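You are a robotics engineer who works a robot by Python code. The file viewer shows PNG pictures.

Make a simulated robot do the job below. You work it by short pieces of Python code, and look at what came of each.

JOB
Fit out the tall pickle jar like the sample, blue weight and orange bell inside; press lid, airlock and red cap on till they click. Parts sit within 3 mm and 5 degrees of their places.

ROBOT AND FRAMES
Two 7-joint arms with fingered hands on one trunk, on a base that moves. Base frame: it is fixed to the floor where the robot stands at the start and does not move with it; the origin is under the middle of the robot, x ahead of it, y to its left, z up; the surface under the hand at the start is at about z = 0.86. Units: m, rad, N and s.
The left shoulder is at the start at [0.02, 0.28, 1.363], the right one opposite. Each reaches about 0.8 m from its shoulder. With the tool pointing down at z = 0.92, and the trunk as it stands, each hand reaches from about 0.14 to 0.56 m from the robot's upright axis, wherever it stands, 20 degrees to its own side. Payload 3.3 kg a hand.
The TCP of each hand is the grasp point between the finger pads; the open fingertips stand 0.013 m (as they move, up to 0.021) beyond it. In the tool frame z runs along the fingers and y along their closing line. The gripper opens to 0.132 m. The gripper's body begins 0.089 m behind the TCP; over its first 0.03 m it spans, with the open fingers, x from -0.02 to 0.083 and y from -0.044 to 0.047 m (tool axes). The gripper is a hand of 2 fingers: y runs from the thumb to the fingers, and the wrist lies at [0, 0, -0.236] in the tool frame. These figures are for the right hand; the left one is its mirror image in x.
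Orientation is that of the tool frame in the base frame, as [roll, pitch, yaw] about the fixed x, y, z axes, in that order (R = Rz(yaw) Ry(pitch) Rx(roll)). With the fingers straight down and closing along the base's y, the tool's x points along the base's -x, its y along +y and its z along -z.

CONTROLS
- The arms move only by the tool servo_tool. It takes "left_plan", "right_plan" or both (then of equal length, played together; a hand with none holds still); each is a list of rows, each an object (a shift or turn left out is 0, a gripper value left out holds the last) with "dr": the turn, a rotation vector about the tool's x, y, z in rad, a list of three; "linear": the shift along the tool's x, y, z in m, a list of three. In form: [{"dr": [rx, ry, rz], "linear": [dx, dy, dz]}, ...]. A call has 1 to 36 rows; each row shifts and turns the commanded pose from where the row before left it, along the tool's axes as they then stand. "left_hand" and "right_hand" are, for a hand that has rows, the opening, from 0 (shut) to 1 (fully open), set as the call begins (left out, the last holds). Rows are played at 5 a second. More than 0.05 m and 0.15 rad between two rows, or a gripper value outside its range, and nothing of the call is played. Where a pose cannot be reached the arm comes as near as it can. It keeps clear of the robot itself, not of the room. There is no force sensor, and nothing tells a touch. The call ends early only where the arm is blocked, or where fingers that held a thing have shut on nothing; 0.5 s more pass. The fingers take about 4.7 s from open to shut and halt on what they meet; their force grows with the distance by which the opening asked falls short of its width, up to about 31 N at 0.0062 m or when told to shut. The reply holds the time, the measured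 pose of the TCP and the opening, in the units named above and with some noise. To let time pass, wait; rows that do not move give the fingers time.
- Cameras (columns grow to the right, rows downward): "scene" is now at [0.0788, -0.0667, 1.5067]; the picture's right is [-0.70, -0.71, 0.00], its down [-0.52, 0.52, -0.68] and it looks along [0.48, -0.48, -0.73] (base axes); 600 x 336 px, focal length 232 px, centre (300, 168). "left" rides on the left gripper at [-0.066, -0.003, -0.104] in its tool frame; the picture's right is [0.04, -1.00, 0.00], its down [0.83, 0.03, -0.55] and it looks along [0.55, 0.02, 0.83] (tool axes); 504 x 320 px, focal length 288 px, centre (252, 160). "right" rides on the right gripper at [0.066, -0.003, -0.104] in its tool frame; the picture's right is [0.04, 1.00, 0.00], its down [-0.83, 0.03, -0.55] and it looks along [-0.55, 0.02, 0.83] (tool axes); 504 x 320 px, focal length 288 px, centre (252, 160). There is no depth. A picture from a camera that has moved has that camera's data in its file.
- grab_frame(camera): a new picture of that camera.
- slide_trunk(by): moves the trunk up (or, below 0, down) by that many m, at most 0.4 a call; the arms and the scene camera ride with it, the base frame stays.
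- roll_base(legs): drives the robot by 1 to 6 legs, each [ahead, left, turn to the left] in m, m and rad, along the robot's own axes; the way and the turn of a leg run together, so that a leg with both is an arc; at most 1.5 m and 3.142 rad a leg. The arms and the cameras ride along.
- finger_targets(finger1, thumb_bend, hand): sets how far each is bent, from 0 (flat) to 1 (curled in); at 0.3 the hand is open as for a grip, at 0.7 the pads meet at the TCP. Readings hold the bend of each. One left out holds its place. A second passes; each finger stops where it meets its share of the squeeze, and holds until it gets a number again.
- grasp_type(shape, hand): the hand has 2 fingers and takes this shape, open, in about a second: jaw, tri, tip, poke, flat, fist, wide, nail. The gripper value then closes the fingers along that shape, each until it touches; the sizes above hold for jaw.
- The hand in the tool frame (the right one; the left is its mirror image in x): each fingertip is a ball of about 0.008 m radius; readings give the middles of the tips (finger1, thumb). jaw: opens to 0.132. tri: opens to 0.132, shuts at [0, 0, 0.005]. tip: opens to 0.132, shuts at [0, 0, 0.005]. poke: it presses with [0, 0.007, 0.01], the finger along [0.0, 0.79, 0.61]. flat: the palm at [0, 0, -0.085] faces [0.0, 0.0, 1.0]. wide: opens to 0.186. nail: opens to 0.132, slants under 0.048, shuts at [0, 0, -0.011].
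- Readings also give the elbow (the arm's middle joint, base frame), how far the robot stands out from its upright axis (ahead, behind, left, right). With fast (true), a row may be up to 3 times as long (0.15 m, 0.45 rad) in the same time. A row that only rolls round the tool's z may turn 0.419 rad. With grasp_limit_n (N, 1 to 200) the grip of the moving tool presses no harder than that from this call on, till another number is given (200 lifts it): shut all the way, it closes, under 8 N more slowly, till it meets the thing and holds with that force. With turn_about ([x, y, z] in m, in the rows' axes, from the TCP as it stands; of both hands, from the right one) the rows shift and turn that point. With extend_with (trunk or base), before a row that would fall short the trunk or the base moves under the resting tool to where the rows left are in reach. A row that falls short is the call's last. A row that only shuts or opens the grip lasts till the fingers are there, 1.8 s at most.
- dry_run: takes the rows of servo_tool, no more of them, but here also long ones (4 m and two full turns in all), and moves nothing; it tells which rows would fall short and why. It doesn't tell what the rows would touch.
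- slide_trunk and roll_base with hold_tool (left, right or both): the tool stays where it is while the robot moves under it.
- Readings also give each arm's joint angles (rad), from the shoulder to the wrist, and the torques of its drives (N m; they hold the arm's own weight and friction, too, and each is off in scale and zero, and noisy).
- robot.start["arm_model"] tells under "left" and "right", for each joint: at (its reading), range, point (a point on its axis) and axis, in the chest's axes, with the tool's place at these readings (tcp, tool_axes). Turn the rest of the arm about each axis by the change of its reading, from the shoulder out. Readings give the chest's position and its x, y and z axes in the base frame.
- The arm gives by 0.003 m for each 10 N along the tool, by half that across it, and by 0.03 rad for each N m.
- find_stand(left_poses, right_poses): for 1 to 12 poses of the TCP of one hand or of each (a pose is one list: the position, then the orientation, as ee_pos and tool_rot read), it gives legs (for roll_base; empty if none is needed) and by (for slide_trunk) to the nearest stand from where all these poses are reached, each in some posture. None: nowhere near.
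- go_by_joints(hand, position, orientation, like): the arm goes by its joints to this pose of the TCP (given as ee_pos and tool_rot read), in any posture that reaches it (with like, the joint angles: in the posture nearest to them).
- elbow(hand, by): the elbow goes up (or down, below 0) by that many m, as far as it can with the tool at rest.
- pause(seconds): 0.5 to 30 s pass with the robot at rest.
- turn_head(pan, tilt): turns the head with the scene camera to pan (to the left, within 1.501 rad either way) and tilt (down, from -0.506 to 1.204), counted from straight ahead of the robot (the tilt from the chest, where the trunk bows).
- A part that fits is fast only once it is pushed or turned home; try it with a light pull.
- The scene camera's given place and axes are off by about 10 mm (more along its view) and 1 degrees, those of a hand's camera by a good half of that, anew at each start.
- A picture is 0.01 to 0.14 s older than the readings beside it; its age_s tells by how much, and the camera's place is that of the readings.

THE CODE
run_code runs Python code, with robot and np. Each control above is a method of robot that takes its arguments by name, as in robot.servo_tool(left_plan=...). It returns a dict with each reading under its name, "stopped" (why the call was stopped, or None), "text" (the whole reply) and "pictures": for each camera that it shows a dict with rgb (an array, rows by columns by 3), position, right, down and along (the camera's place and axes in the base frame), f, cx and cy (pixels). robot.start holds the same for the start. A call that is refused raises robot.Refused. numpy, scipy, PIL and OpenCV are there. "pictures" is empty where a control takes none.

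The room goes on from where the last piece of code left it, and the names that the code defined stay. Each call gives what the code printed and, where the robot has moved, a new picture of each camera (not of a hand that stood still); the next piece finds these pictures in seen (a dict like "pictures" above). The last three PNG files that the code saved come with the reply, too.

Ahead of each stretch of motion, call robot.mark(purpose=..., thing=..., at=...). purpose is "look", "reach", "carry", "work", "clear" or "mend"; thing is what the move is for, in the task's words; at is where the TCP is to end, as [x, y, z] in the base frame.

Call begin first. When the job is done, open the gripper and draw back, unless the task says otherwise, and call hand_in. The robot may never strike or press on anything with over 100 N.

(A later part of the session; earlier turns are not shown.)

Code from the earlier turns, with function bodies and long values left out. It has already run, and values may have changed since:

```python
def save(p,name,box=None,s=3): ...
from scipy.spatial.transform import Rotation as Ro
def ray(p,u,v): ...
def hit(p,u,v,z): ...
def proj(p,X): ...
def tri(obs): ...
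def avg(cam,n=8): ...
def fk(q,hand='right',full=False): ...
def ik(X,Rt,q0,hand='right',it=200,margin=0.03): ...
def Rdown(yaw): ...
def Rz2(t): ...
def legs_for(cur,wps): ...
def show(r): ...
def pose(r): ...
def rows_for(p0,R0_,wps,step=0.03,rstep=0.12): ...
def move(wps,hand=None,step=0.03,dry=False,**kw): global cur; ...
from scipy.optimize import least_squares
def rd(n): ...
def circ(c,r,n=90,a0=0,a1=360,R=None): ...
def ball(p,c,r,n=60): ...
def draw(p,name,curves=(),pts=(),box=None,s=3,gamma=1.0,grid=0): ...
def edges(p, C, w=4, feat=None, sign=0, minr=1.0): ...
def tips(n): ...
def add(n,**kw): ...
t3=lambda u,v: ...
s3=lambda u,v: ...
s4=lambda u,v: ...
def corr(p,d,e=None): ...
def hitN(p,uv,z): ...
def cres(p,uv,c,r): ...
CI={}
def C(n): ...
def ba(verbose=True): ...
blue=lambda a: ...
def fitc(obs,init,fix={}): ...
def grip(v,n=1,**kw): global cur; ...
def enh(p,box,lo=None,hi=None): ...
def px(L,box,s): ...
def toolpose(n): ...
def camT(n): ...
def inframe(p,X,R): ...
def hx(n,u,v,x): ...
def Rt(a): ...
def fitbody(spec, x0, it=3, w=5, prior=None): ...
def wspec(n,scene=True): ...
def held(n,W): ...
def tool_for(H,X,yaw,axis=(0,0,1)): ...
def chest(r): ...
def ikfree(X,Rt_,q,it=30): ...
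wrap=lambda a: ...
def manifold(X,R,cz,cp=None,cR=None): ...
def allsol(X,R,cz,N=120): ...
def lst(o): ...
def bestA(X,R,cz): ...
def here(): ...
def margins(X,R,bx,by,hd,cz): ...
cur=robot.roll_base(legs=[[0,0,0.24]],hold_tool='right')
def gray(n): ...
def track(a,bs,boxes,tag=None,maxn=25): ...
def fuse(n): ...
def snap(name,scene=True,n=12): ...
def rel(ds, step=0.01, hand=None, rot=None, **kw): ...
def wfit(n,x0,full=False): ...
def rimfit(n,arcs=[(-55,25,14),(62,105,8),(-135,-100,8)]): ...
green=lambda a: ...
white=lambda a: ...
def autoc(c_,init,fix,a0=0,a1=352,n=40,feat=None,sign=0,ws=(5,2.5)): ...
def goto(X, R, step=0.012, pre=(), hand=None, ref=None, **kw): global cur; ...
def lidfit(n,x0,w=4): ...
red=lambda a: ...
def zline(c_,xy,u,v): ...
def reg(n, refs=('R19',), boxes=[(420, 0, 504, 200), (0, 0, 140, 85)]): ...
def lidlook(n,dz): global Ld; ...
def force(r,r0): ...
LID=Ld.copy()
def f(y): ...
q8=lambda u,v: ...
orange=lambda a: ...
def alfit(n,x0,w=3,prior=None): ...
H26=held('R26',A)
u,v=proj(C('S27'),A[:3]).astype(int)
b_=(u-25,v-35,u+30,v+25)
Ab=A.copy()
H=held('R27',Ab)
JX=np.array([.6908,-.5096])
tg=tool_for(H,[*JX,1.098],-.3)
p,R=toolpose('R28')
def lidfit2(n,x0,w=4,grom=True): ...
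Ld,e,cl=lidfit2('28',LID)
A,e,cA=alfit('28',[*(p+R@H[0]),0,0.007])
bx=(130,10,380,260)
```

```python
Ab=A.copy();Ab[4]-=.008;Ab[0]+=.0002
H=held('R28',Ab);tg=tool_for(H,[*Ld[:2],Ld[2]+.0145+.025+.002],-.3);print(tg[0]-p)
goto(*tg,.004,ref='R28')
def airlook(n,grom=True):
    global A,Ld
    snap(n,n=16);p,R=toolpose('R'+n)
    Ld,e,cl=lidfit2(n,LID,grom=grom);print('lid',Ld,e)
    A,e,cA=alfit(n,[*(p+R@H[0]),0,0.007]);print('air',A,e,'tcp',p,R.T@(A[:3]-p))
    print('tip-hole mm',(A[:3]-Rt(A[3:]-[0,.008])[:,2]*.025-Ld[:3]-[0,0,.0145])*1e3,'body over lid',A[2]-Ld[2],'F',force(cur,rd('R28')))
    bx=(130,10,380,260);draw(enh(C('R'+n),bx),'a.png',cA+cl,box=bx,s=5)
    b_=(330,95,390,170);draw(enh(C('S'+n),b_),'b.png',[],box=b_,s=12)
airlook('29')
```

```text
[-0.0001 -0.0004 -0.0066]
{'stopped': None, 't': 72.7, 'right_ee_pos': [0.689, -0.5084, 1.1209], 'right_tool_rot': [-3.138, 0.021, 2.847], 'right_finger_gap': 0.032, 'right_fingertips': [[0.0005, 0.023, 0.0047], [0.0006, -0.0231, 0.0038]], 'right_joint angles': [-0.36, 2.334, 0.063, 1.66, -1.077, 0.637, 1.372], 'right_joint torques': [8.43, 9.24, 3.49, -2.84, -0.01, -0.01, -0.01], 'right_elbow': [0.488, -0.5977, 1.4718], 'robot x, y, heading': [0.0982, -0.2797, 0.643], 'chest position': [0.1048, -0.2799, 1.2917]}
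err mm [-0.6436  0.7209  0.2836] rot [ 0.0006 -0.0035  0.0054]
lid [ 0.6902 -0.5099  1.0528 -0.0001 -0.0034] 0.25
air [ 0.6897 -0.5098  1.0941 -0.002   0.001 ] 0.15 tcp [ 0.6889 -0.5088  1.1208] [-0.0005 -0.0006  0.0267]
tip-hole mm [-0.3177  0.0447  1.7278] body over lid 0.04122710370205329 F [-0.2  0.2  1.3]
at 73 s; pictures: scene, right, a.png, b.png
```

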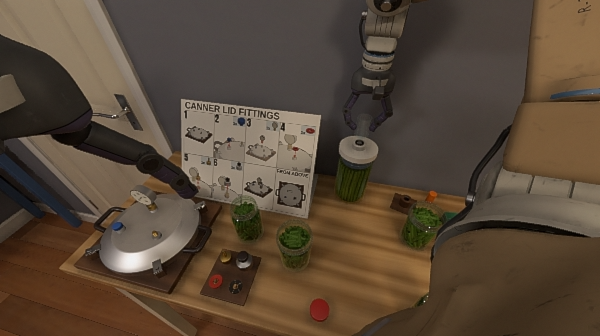

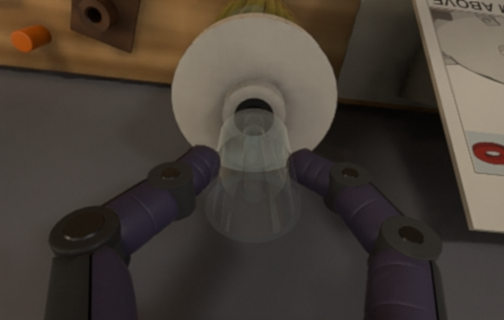

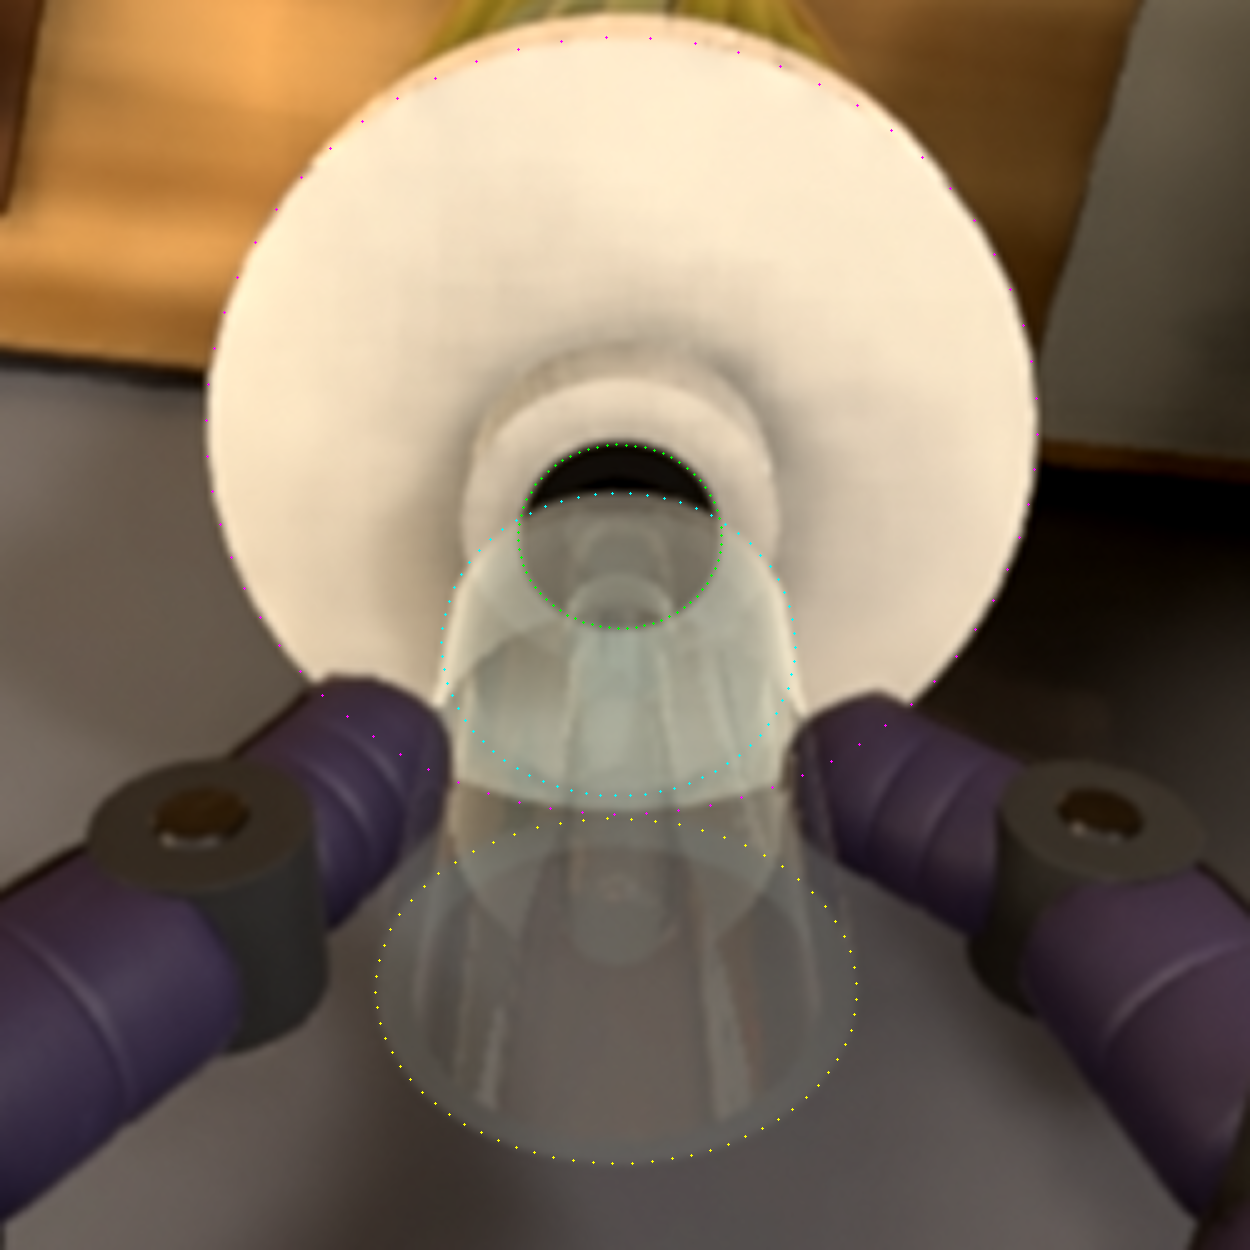

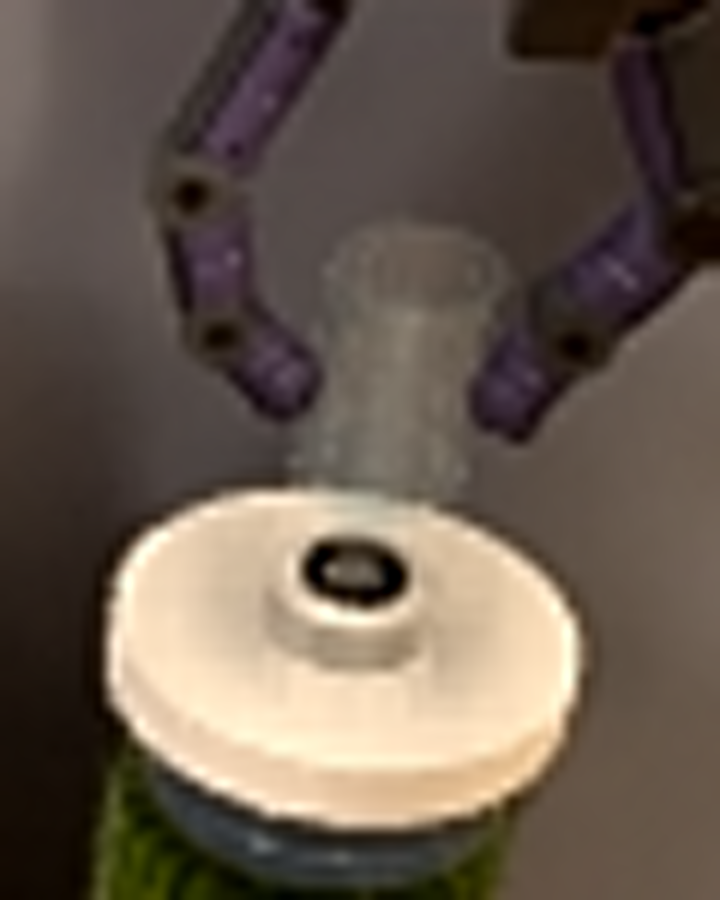

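```python
rel([(.0003,0,-.003),(.0003,0,-.018,.003)])
airlook('30')
```

```text
{'stopped': None, 't': 74.4, 'right_ee_pos': [0.6868, -0.5085, 1.1034], 'right_tool_rot': [-3.138, 0.021, 2.847], 'right_finger_gap': 0.032, 'right_fingertips': [[0.0005, 0.023, 0.0047], [0.0006, -0.0231, 0.0038]], 'right_joint angles': [-0.38, 2.3, 0.065, 1.686, -1.054, 0.588, 1.393], 'right_joint torques': [7.19, 9.77, 3.43, -2.44, -0.23, -0.1, 0.04], 'right_elbow': [0.4908, -0.6029, 1.4653], 'robot x, y, heading': [0.0982, -0.2797, 0.643], 'chest position': [0.1048, -0.2797, 1.2917]}
err mm [-2.5 -0.1  0.5] rot [0. 0. 0.]
lid [ 0.69   -0.5092  1.0529 -0.0016 -0.0125] 0.4
air [ 0.6892 -0.5097  1.0765 -0.0014 -0.0252] 0.07 tcp [ 0.6875 -0.5086  1.1033] [-0.0013 -0.0004  0.0269]
tip-hole mm [ -0.0225  -0.5259 -15.825 ] body over lid 0.02366117808224888 F [-0.4 -0.6  0.5]
at 74 s; pictures: scene, right, a.png, b.png
```

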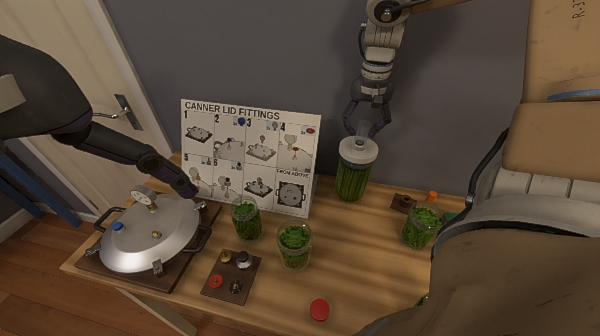

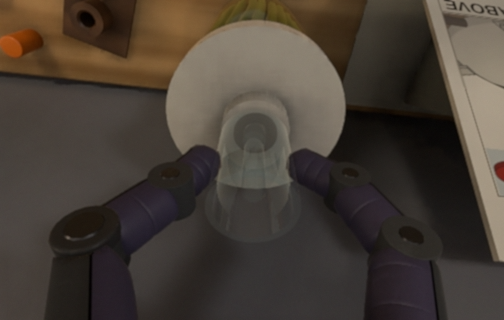

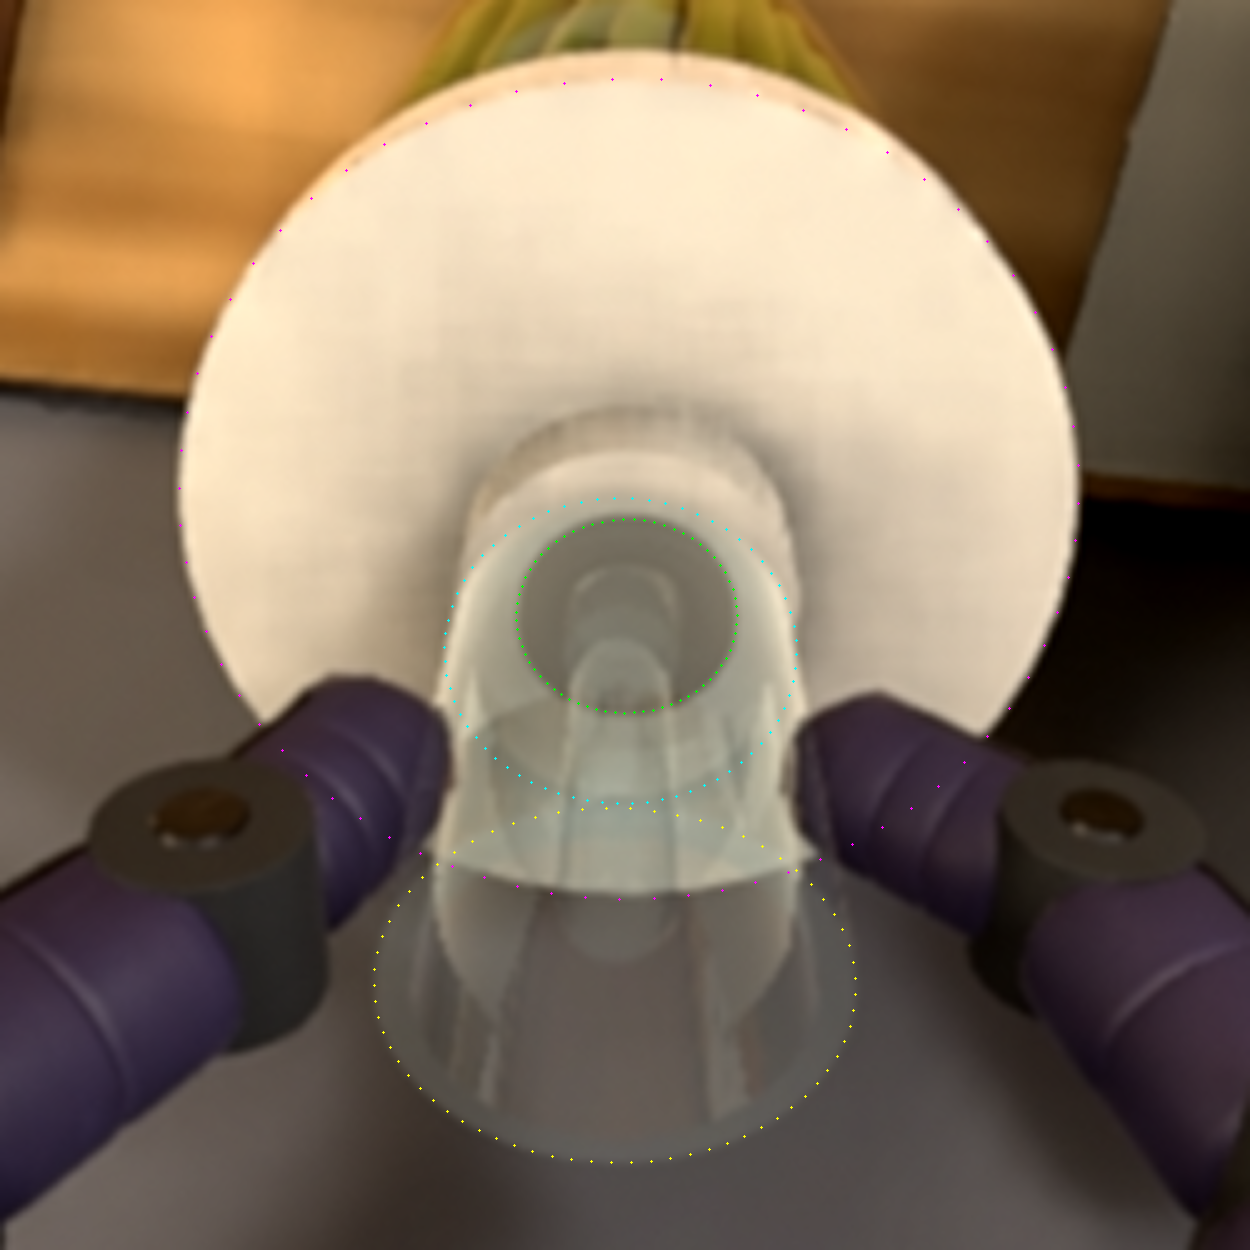

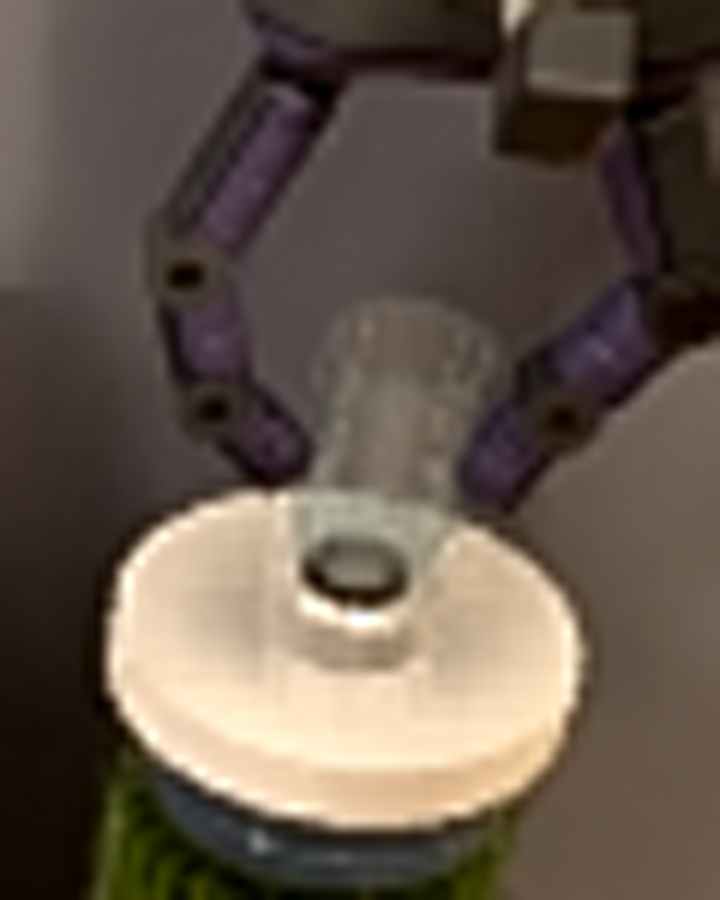

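```python
robot.mark(purpose='work',thing='airlock',at=[0.69,-0.509,1.092])
rel([(.0013,0,-.003),(.0013,0,-.016,.002)],hand=0,grasp_limit_n=25)
airlook('31')
```

```text
{'stopped': None, 't': 76.1, 'right_ee_pos': [0.6893, -0.5085, 1.0936], 'right_tool_rot': [-3.139, 0.028, 2.845], 'right_finger_gap': 0.0324, 'right_fingertips': [[-0.0004, 0.0226, 0.0048], [0.0001, -0.0221, 0.0028]], 'right_joint angles': [-0.408, 2.286, 0.07, 1.681, -1.037, 0.564, 1.398], 'right_joint torques': [2.15, 4.36, 1.78, 0.04, 0.53, 0.17, 0.02], 'right_elbow': [0.4966, -0.6015, 1.4585], 'robot x, y, heading': [0.0982, -0.2798, 0.643], 'chest position': [0.1014, -0.2791, 1.2922]}
err mm [1.2 0.  6.2] rot [-0.0011 -0.007  -0.002 ]
lid [ 0.6904 -0.5092  1.0525 -0.0038 -0.0257] 0.53
air [ 0.6874 -0.5099  1.0684 -0.019   0.041 ] 0.75 tcp [ 0.6889 -0.5086  1.0938] [ 0.0018 -0.0016  0.0253]
tip-hole mm [ -3.9044  -1.1367 -23.5398] body over lid 0.01594208042931733 F [  0.4   2.5 -17.8]
at 76 s; pictures: scene, right, a.png, b.png
```

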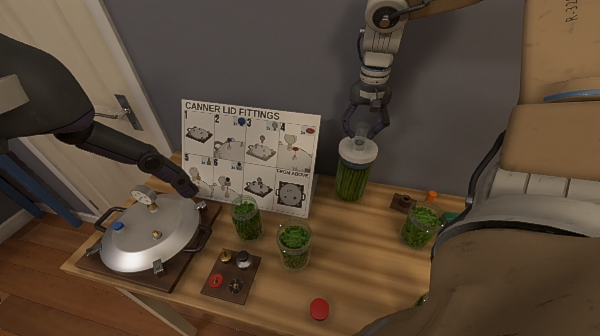

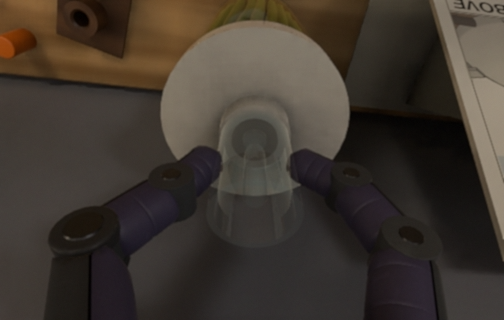

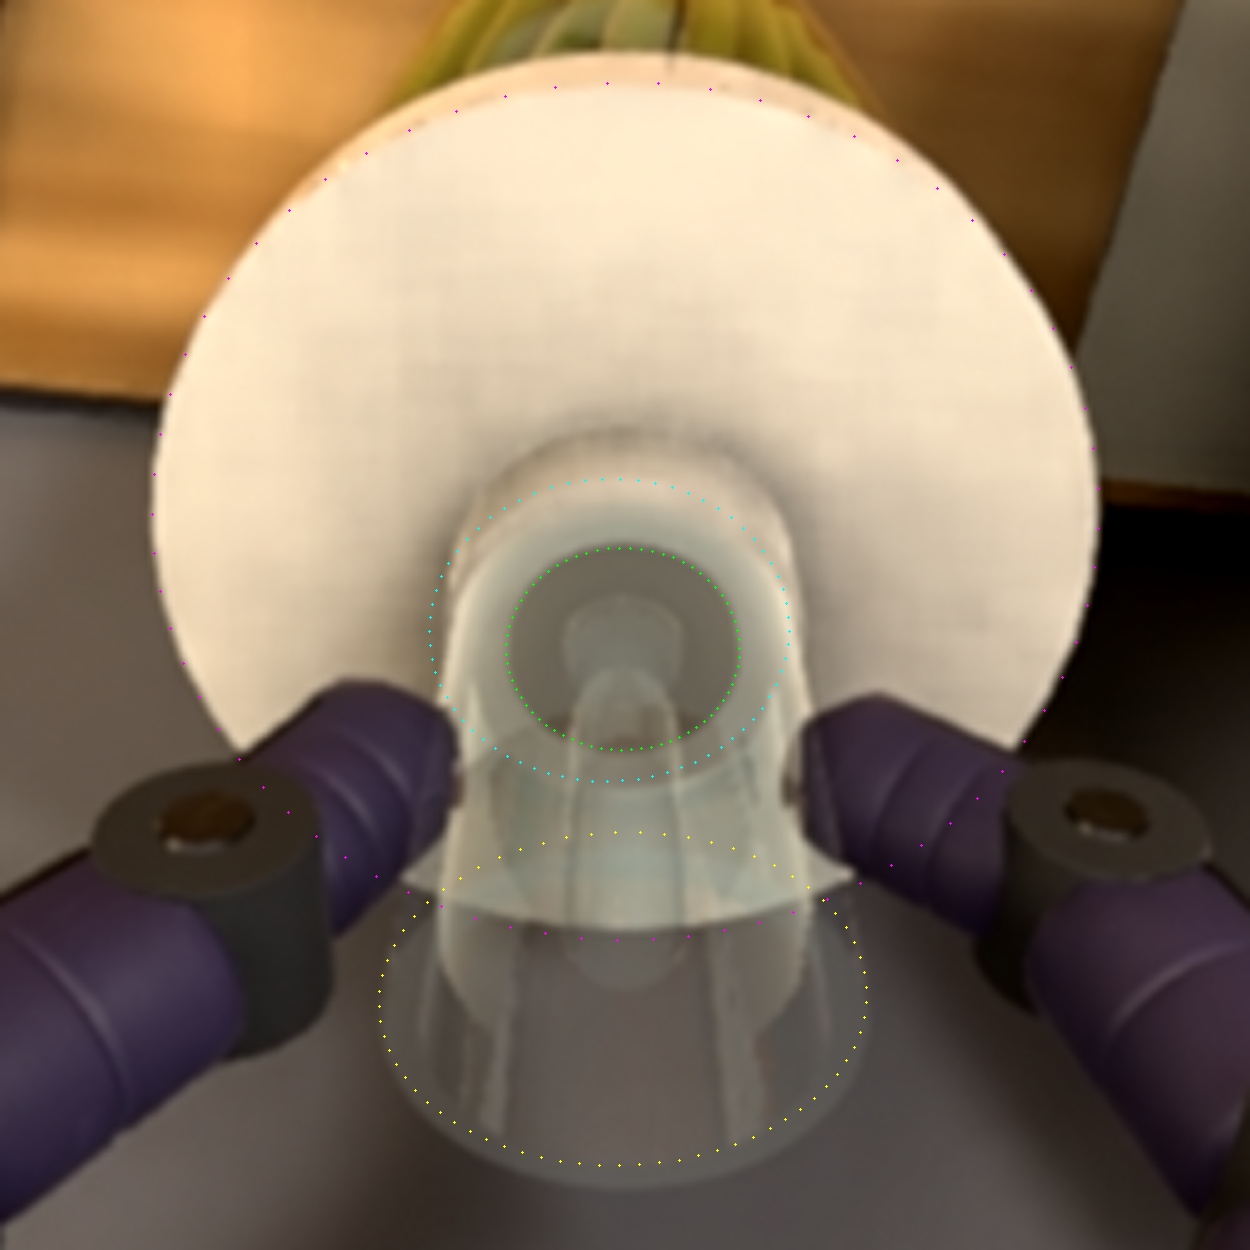

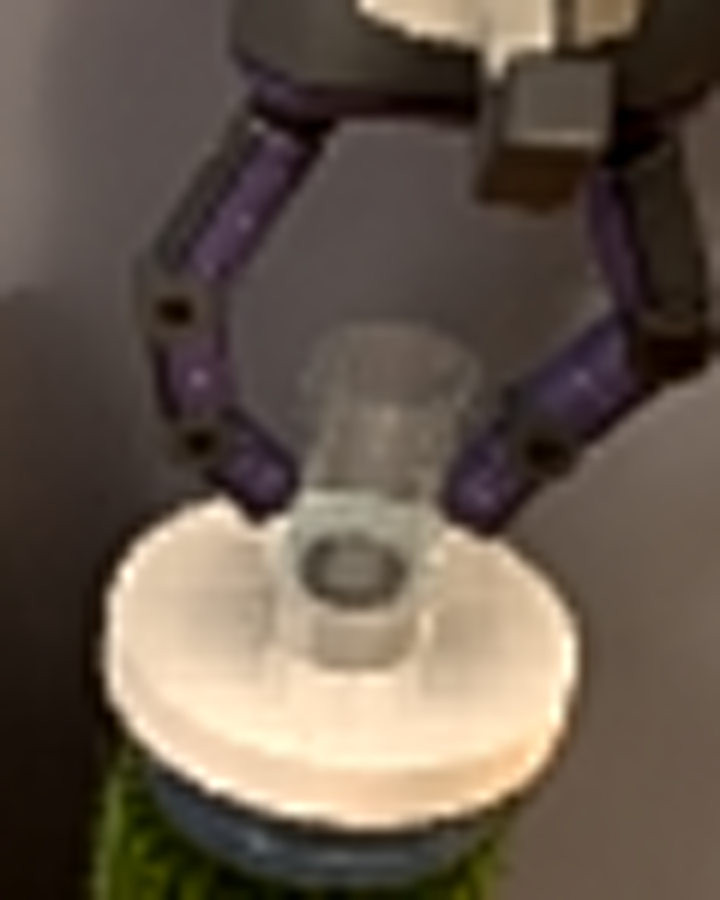

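```python
def lidfit3(n):
    c_=C('R'+n);x=np.array([*LID[:3],.0522])
    for w in (4,2):
        E=np.vstack([edges(c_,circ(x[:3],.0522,k,a0,a1),w,white,-1) for k,a0,a1 in [(10,-45,10),(10,60,105),(10,220,265)]]);x,e=fitc([(c_,E)],x,{3:.0522})
    return x,e
def topfit(n,x0):
    c_=C('R'+n);x=np.array([*x0[:3],.018])
    for w in (4,2):
        E=edges(c_,circ(x[:3],.018,36,-112,78),w,lambda a:a[...,1],-1,.2);x,e=fitc([(c_,E)],x,{3:.018})
    return x,e
def airlook2(n,new=True):
    global AT,LT
    if new:snap(n,n=16)
    LT,e=lidfit3(n);AT,e2=topfit(n,LT[:3]+[0,0,.0675]);print('lid',LT,e,'top',AT,e2,'diff',(AT-LT)[:3]*1e3,'tcp',toolpose('R'+n)[0],'F',force(cur,rd('R28')))
    bx=(130,10,380,260);draw(enh(C('R'+n),bx),'a.png',[circ(LT[:3],LT[3]),circ(AT[:3],AT[3])],box=bx,s=4)
airlook2('31',False)
rel([(0,0,-.0045,.002)])
airlook2('32')
```

```text
lid [ 0.6903 -0.5092  1.0519  0.0522] 0.14 top [ 0.6905 -0.5091  1.1197  0.018 ] 0.07 diff [ 0.1971  0.0541 67.8037] tcp [ 0.6889 -0.5086  1.0938] F [  0.4   2.5 -17.8]
{'stopped': None, 't': 76.9, 'right_ee_pos': [0.6882, -0.5086, 1.0919], 'right_tool_rot': [3.141, 0.027, 2.844], 'right_finger_gap': 0.0335, 'right_fingertips': [[-0.0004, 0.0226, 0.0048], [0.0001, -0.0221, 0.0028]], 'right_joint angles': [-0.417, 2.283, 0.07, 1.679, -1.031, 0.559, 1.398], 'right_joint torques': [1.0, 3.42, 0.75, 0.89, 0.43, -0.04, -0.04], 'right_elbow': [0.4949, -0.6057, 1.456], 'robot x, y, heading': [0.0982, -0.2797, 0.643], 'chest position': [0.1004, -0.2792, 1.2923]}
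err mm [-1.1 -0.1  2.8] rot [ 0.0033  0.     -0.0009]
lid [ 0.6895 -0.5094  1.0514  0.0522] 0.11 top [ 0.6896 -0.5094  1.1194  0.018 ] 0.07 diff [ 0.0233  0.0019 67.9852] tcp [ 0.6884 -0.509   1.0909] F [  1.    1.7 -22.9]
at 77 s; pictures: scene, a.png
```

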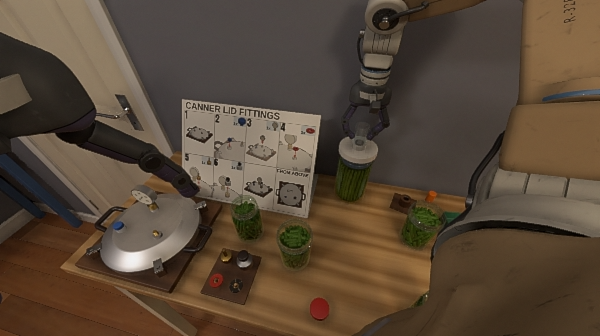

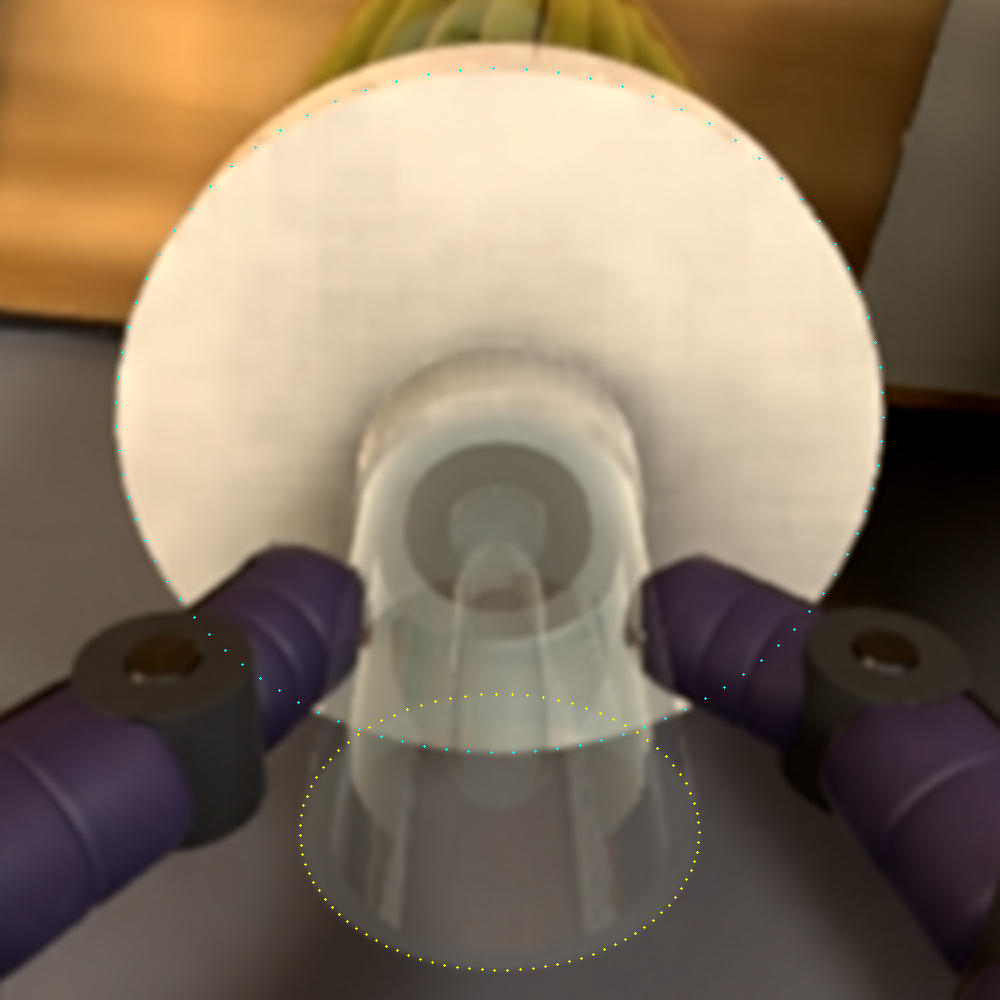

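```python
rel([(0,0,.008,.004),(0,0,.015,.0018)],hand=0,grasp_limit_n=4)
airlook2('33')
```

```text
{'stopped': None, 't': 78.4, 'right_ee_pos': [0.6896, -0.5095, 1.0959], 'right_tool_rot': [-3.138, 0.021, 2.847], 'right_finger_gap': 0.0311, 'right_fingertips': [[0.0, 0.0258, 0.007], [-0.0007, -0.0224, 0.0051]], 'right_joint angles': [-0.394, 2.29, 0.066, 1.686, -1.045, 0.572, 1.395], 'right_joint torques': [9.07, 9.96, 3.5, -2.85, -0.57, -0.31, 0.03], 'right_elbow': [0.4955, -0.6082, 1.4589], 'robot x, y, heading': [0.0982, -0.2797, 0.643], 'chest position': [0.1034, -0.2799, 1.2913]}
err mm [  1.4  -0.9 -11. ] rot [-0.0023  0.007   0.0029]
lid [ 0.6912 -0.5097  1.0514  0.0522] 0.12 top [ 0.6914 -0.5098  1.1193  0.018 ] 0.06 diff [ 0.1434 -0.0965 67.8466] tcp [ 0.6899 -0.5099  1.0955] F [-0.4 -2.   4.1]
at 78 s; pictures: scene, right, a.png
```

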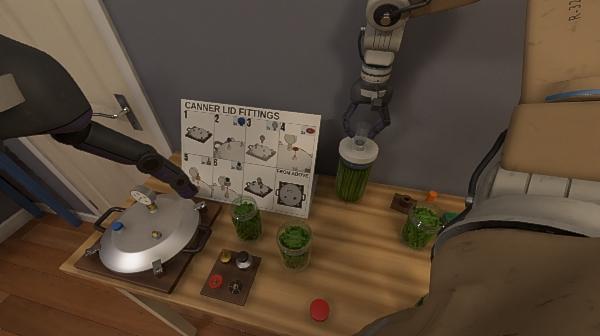

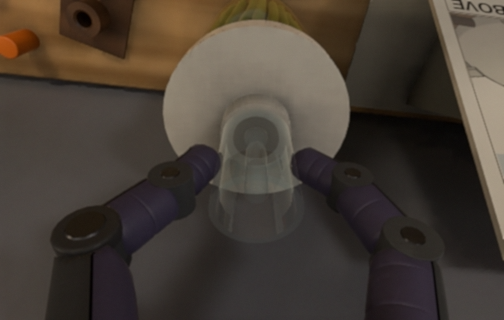

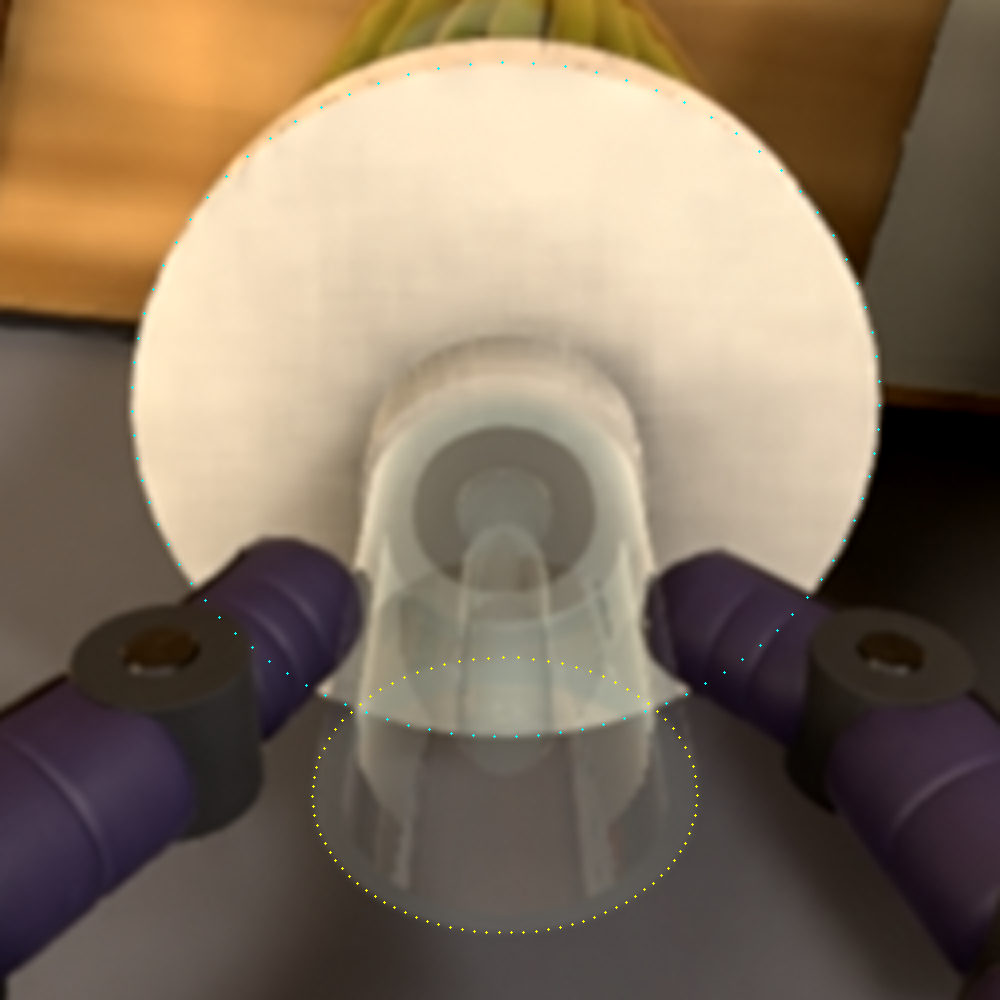

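```python
for z in [1.105,1.108,1.111]: print(z,(proj(C('R33'),circ([*AT[:2],z],.004))[:,1].max()-10)*4,np.ptp(proj(C('R33'),circ([*AT[:2],z],.004))[:,0])*4)
def Rlean(yaw,th): return Ro.from_euler('z',yaw).as_matrix()@Ro.from_euler('y',-th).as_matrix()@Rdown(0)
RB=Rlean(-.36,.11);BX=CI['bellc']['init'].copy()
robot.mark(purpose='clear',thing='airlock',at=[0.69,-0.51,1.15])
p,R=toolpose('R33');p=p+[0,0,.0015]
cur=dict(cur);cur['right_ee_pos']=p.tolist()
w1=[(p,R),(p,R),(p+[0,0,.05],R,.02)]
w2=[([.665,-.58,1.14],Rlean(-.33,.05)),([.63,-.70,1.06],RB),([.620,-.745,.99],RB),([BX[0],BX[1]+.001,.935],RB,.02)]
t=move(w1+w2+[([BX[0],BX[1]+.001,.89],RB,.02)],dry=True);print(t)
if 'every row' in t:
    move(w1,hand=0.36,grasp_limit_n=12)
    robot.mark(purpose='reach',thing='orange bell',at=[BX[0],BX[1],0.894])
    move(w2,hand=0.3)
    snap('34');c_=C('R34')
    draw(c_,'a.png',[circ(BX[:3],BX[3],40),circ([*BX[:2],.859],BX[3],40)],box=(160,40,350,200),s=6,gamma=.7)
```

```text
1.105 737.7765707358042 76.81712803341611
1.108 757.2248206975655 78.41956699347293
1.111 777.485155066782 80.09028547312232
every row is in reach
right fingertips at the last pose, as now bent (base frame): [[0.63, -0.729, 0.884], [0.613, -0.774, 0.886]]
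{'stopped': None, 't': 80.5, 'right_ee_pos': [0.6884, -0.5087, 1.1467], 'right_tool_rot': [-3.137, 0.023, 2.844], 'right_finger_gap': 0.0476, 'right_fingertips': [[0.0001, 0.0321, 0.0053], [-0.0006, -0.032, 0.0051]], 'right_joint angles': [-0.325, 2.377, 0.058, 1.621, -1.121, 0.705, 1.33], 'right_joint torques': [7.42, 9.58, 3.65, -3.2, -0.04, 0.04, -0.01], 'right_elbow': [0.4787, -0.5941, 1.4822], 'robot x, y, heading': [0.0982, -0.2797, 0.643], 'chest position': [0.1034, -0.2808, 1.2916]}
err mm [-1.4719  1.1999 -0.2801] rot [-0.001  -0.0018 -0.0034]
{'stopped': None, 't': 83.8, 'right_ee_pos': [0.6216, -0.7523, 0.9347], 'right_tool_rot': [-3.14, 0.107, 2.784], 'right_finger_gap': 0.0384, 'right_fingertips': [[-0.0002, 0.0273, 0.004], [0.0008, -0.0282, 0.0048]], 'right_joint angles': [0.529, 1.939, -1.309, 1.625, -0.73, 0.195, 0.867], 'right_joint torques': [1.35, 13.44, 3.35, -1.23, 0.15, -0.14, 0.04], 'right_elbow': [0.4263, -0.7368, 1.3673], 'robot x, y, heading': [0.0982, -0.2797, 0.643], 'chest position': [0.1026, -0.2814, 1.2927]}
err mm [-0.6081 -0.191  -0.3   ] rot [-0.0004  0.0034  0.0022]
at 84 s; pictures: scene, right, a.png
```

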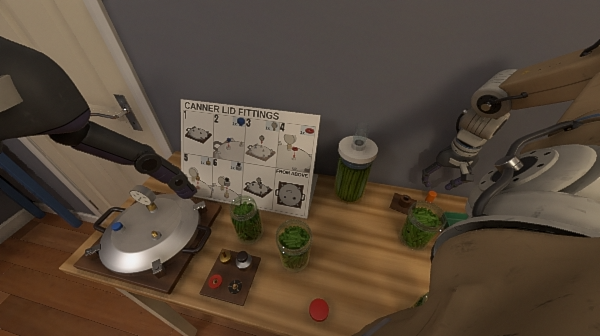

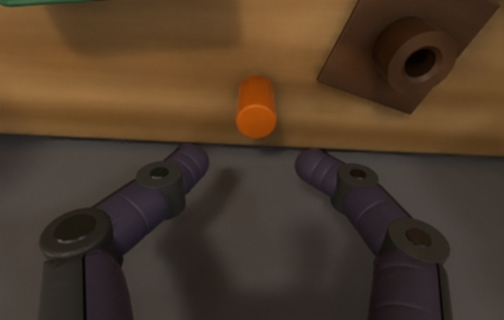

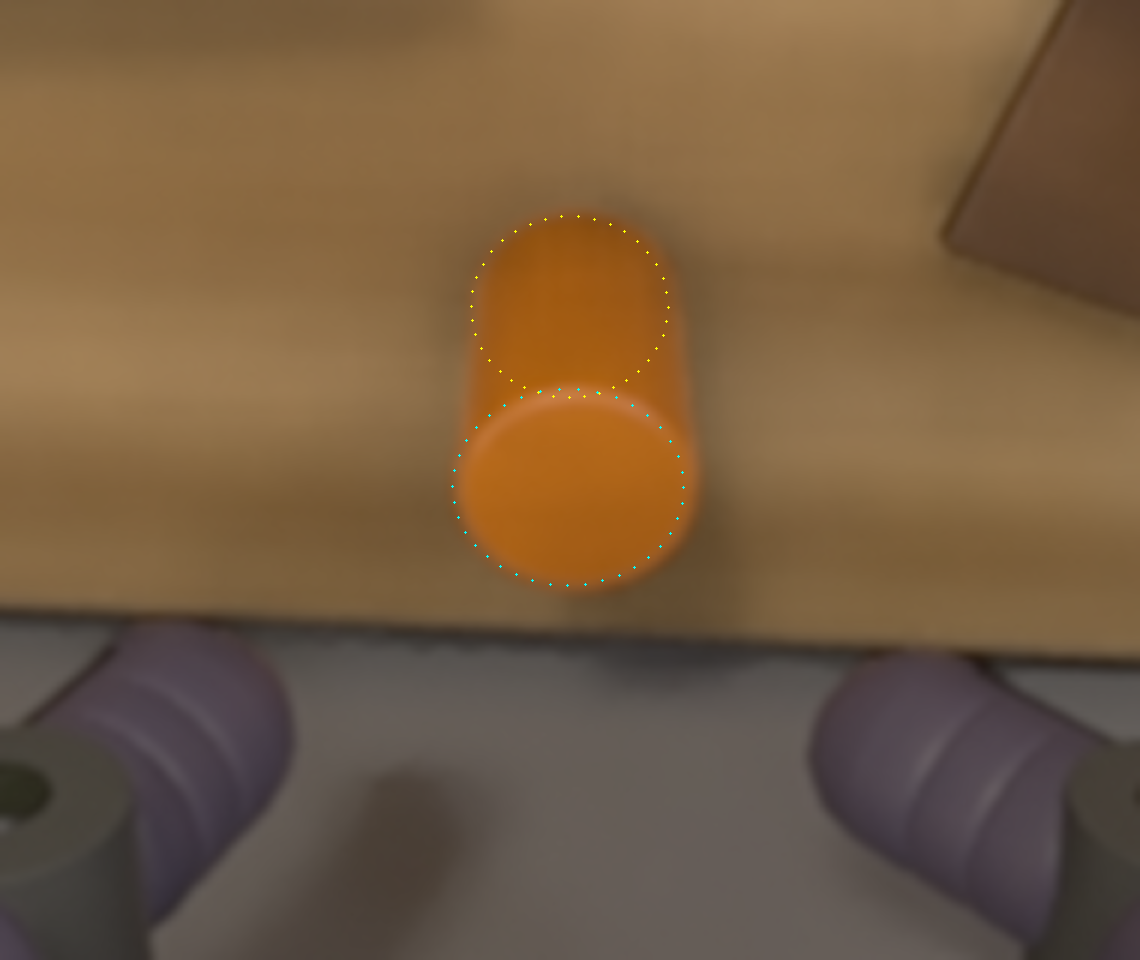

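```python
org=lambda a:(a[...,0]-a[...,1])
def bellfit(n,x0,w=4,prior=None):
    c_=C('R'+n);s=[(c_,0,.011,-110,70,org,-1),(c_,-.0355,.011,80,240,org,-1)]
    return fitbody(s,np.array(x0,float),w=w,prior=prior)
B,e,cB=bellfit('34',[*BX[:3],0,0]);print(B,e)
B,e,cB=bellfit('34',[*BX[:3],0,0],prior=[1,1,.0001,.002,.002]);print(B,e)
PIN=np.array([-.0005,-.0007,.007])
tg=B[:3]-[0,0,.0075]-RB@PIN;print(tg)
goto(tg,RB,.011,ref='R34')
snap('35',scene=False);p,R=toolpose('R35')
B,e,cB=bellfit('35',B);print(B,e,'pinch-bell',(p+R@PIN-B[:3])*1e3)
draw(C('R35'),'a.png',cB,box=(160,70,350,230),s=6,gamma=.7)
```

```text
[ 0.6234 -0.7527  0.8933  0.003   0.0162] 0.06
[ 0.6224 -0.7524  0.8946 -0.0005  0.0001] 0.08
[ 0.6215 -0.7513  0.894 ]
{'stopped': None, 't': 85.1, 'right_ee_pos': [0.6209, -0.7525, 0.8945], 'right_tool_rot': [-3.14, 0.107, 2.784], 'right_finger_gap': 0.0384, 'right_fingertips': [[-0.0002, 0.0273, 0.004], [0.0008, -0.0282, 0.0048]], 'right_joint angles': [0.517, 1.847, -1.393, 1.567, -0.632, 0.157, 0.874], 'right_joint torques': [1.51, 13.74, 3.13, -1.11, 0.17, -0.18, 0.04], 'right_elbow': [0.4388, -0.7348, 1.338], 'robot x, y, heading': [0.0982, -0.2797, 0.643], 'chest position': [0.1026, -0.2813, 1.2927]}
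err mm [-0.5793 -1.2431  0.4886] rot [-0.0004  0.0034  0.0022]
[ 0.6249 -0.7545  0.8942  0.0201  0.0552] 0.17 pinch-bell [-2.9375 -0.0855 -5.597 ]
at 85 s; pictures: scene, right, a.png
```

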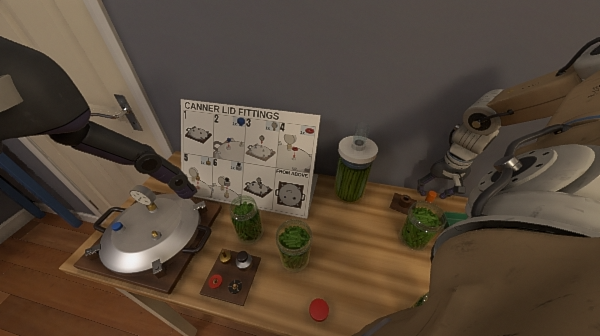

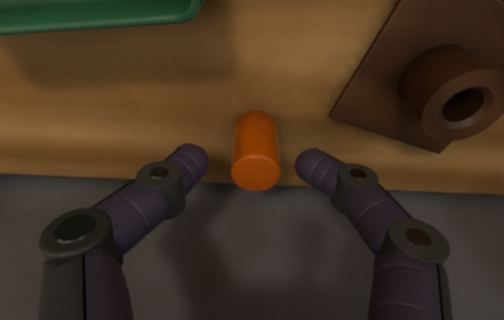

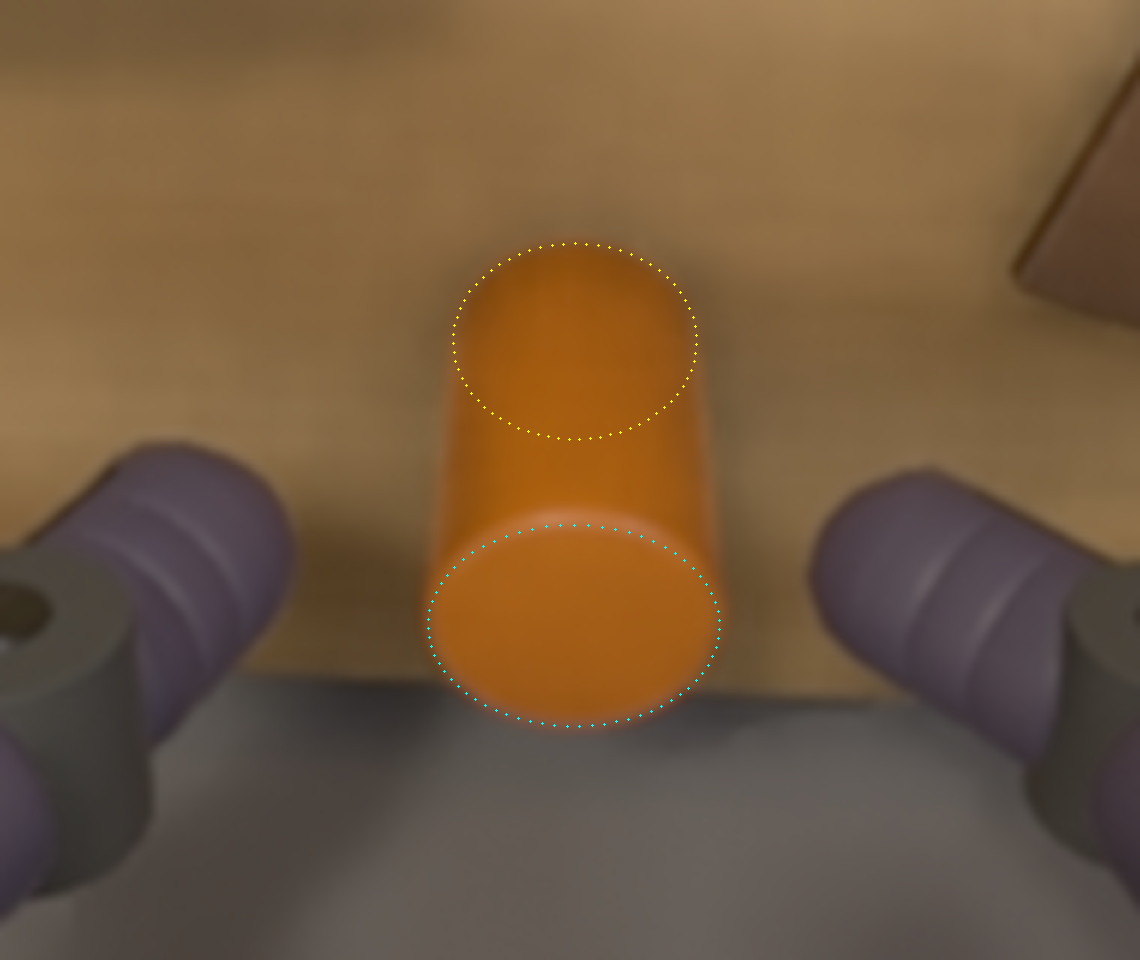

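```python
add('st3',R34=(160+940/6,40+241/6),R35=(160+1010/6,70+275/6),R27=(130+382/5,40+231/5))
add('st2',R27=(130+721/5,40+365/5));add('st1',R27=(130+898/5,40+20/5))
y=np.array([.6224,-.7527,.895,.859,.011])
def bedges(n,y,w):
    c_=C(n);d=y[:2]-c_['position'][:2];a=np.degrees(np.arctan2(d[1],d[0]))
    return edges(c_,circ([*y[:2],y[2]],y[4],16,a-85,a+85),w,org,-1),edges(c_,circ([*y[:2],y[3]],y[4],16,a+100,a+260),w,org,-1)
EB={n:bedges(n,y,5) for n in ['R10','R9','R24','R27','R34','R35']}
CI['bellc']['obs'].update({n:e[0] for n,e in EB.items()})
CI['bellb']=dict(init=[*y[:2],.859,.011],obs={n:e[1] for n,e in EB.items()})
ba(False)
def f(y): return np.concatenate([np.r_[cres(C(n),e[0],np.array([y[0],y[1],y[2]]),y[4]),cres(C(n),e[1],np.array([y[0],y[1],y[3]]),y[5])] for n,e in EB.items()])
s=least_squares(f,np.r_[y,.011],x_scale=.001,loss='soft_l1',f_scale=.4);yb=s.x;print(yb,np.median(np.abs(s.fun)))
def bellfit(n,x0,w=4,prior=None):
    c_=C('R'+n);s=[(c_,0,yb[4],-110,70,org,-1),(c_,yb[3]-yb[2],yb[5],80,240,org,-1)]
    return fitbody(s,np.array(x0,float),w=w,prior=prior)
p,R=toolpose('R35')
for pr in [None,[1,1,.0003,.002,.002]]:
    B,e,cB=bellfit('35',[*yb[:3],0,0],prior=pr);print(B,e,'pinch-bell',(p+R@PIN-B[:3])*1e3)
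draw(C('R35'),'a.png',cB,box=(160,70,350,230),s=6,gamma=.7)
```

```text
disc [0.8841 0.075  0.8699 0.0414] [0.001  0.0007 0.0016 0.0003] {'R2': 0.11, 'R3': 0.17, 'R4': 0.22, 'S4': 0.4}
knobc [0.8835 0.0755 0.8951 0.0137] [0.001  0.0006 0.0016 0.0002] {'R2': 0.18, 'R3': 0.27, 'R4': 0.23, 'R5': 0.15, 'R6': 0.24}
rim [ 0.6906 -0.5097  1.0472  0.0464] [0.0009 0.0007 0.0012 0.0002] {'R8': 0.52, 'S8': 0.42, 'R10': 0.14}
tips [ 0.6907 -0.51    1.0001  0.043 ] [0.001  0.0007 0.0013 0.0002] {'R8': 0.39, 'S8': 0.3, 'R0': 0.53}
rimo [ 0.6908 -0.5098  1.047   0.048 ] [0.0009 0.0007 0.0012 0.0002] {'R11': 0.94, 'R10': 0.21, 'R8': 0.49, 'R12': 0.75, 'R14': 0.21}
rimi [ 0.6911 -0.5098  1.0471  0.0445] [0.0009 0.0007 0.0012 0.0002] {'R11': 0.88, 'R10': 0.15, 'R8': 0.37, 'R12': 1.42}
lid [ 0.5313 -0.4837  0.8735  0.0524] [0.0009 0.0007 0.0013 0.0002] {'R0': 0.08, 'S8': 0.1, 'S10': 0.09, 'S11': 0.1, 'S0': 0.15, 'R8': 0.09, 'R15': 0.18, 'R16': 0.25}
bellc [ 0.6219 -0.7525  0.8961  0.0107] [0.0009 0.0007 0.0012 0.0001] {'R24': 0.12, 'R10': 0.13, 'R9': 0.11, 'R8': 0.07, 'S8': 0.1, 'S10': 0.06, 'R27': 0.06, 'R34': 0.11, 'R35': 0.15}
altop [ 0.6199 -0.666   0.9411  0.018 ] [0.0008 0.0007 0.0012 0.0001] {'R10': 0.18, 'R11': 0.31, 'R24': 0.25}
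albot [ 0.6197 -0.6661  0.8907  0.0182] [0.0009 0.0007 0.0012 0.0001] {'R10': 0.1, 'R11': 0.11, 'S8': 0.1, 'R24': 0.2}
bellb [ 0.6214 -0.7524  0.8606  0.0106] [0.0009 0.0008 0.0013 0.0001] {'R10': 0.26, 'R9': 0.28, 'R24': 0.11, 'R27': 0.11, 'R34': 0.13, 'R35': 0.12}
R [ 0.0008 -0.0084 -0.002  -0.0082 -0.0104  0.002 ] [0.0006 0.0006 0.0013 0.0016 0.0016 0.0014]
S [-0.01   -0.0042  0.0058  0.0043 -0.0139 -0.0102] [0.0014 0.0018 0.0014 0.0025 0.0017 0.0013]
cost 253.88404600969085 1274
[ 0.6217 -0.7525  0.8963  0.8603  0.0107  0.0107] 0.1269927955287425
[ 0.622  -0.7526  0.8962  0.0043  0.0099] 0.09 pinch-bell [ 0.0757 -1.0778 -8.5012]
[ 0.6216 -0.7525  0.8965  0.0003  0.0002] 0.08 pinch-bell [ 0.54   -1.2458 -8.8429]
at 85 s; pictures: a.png
```

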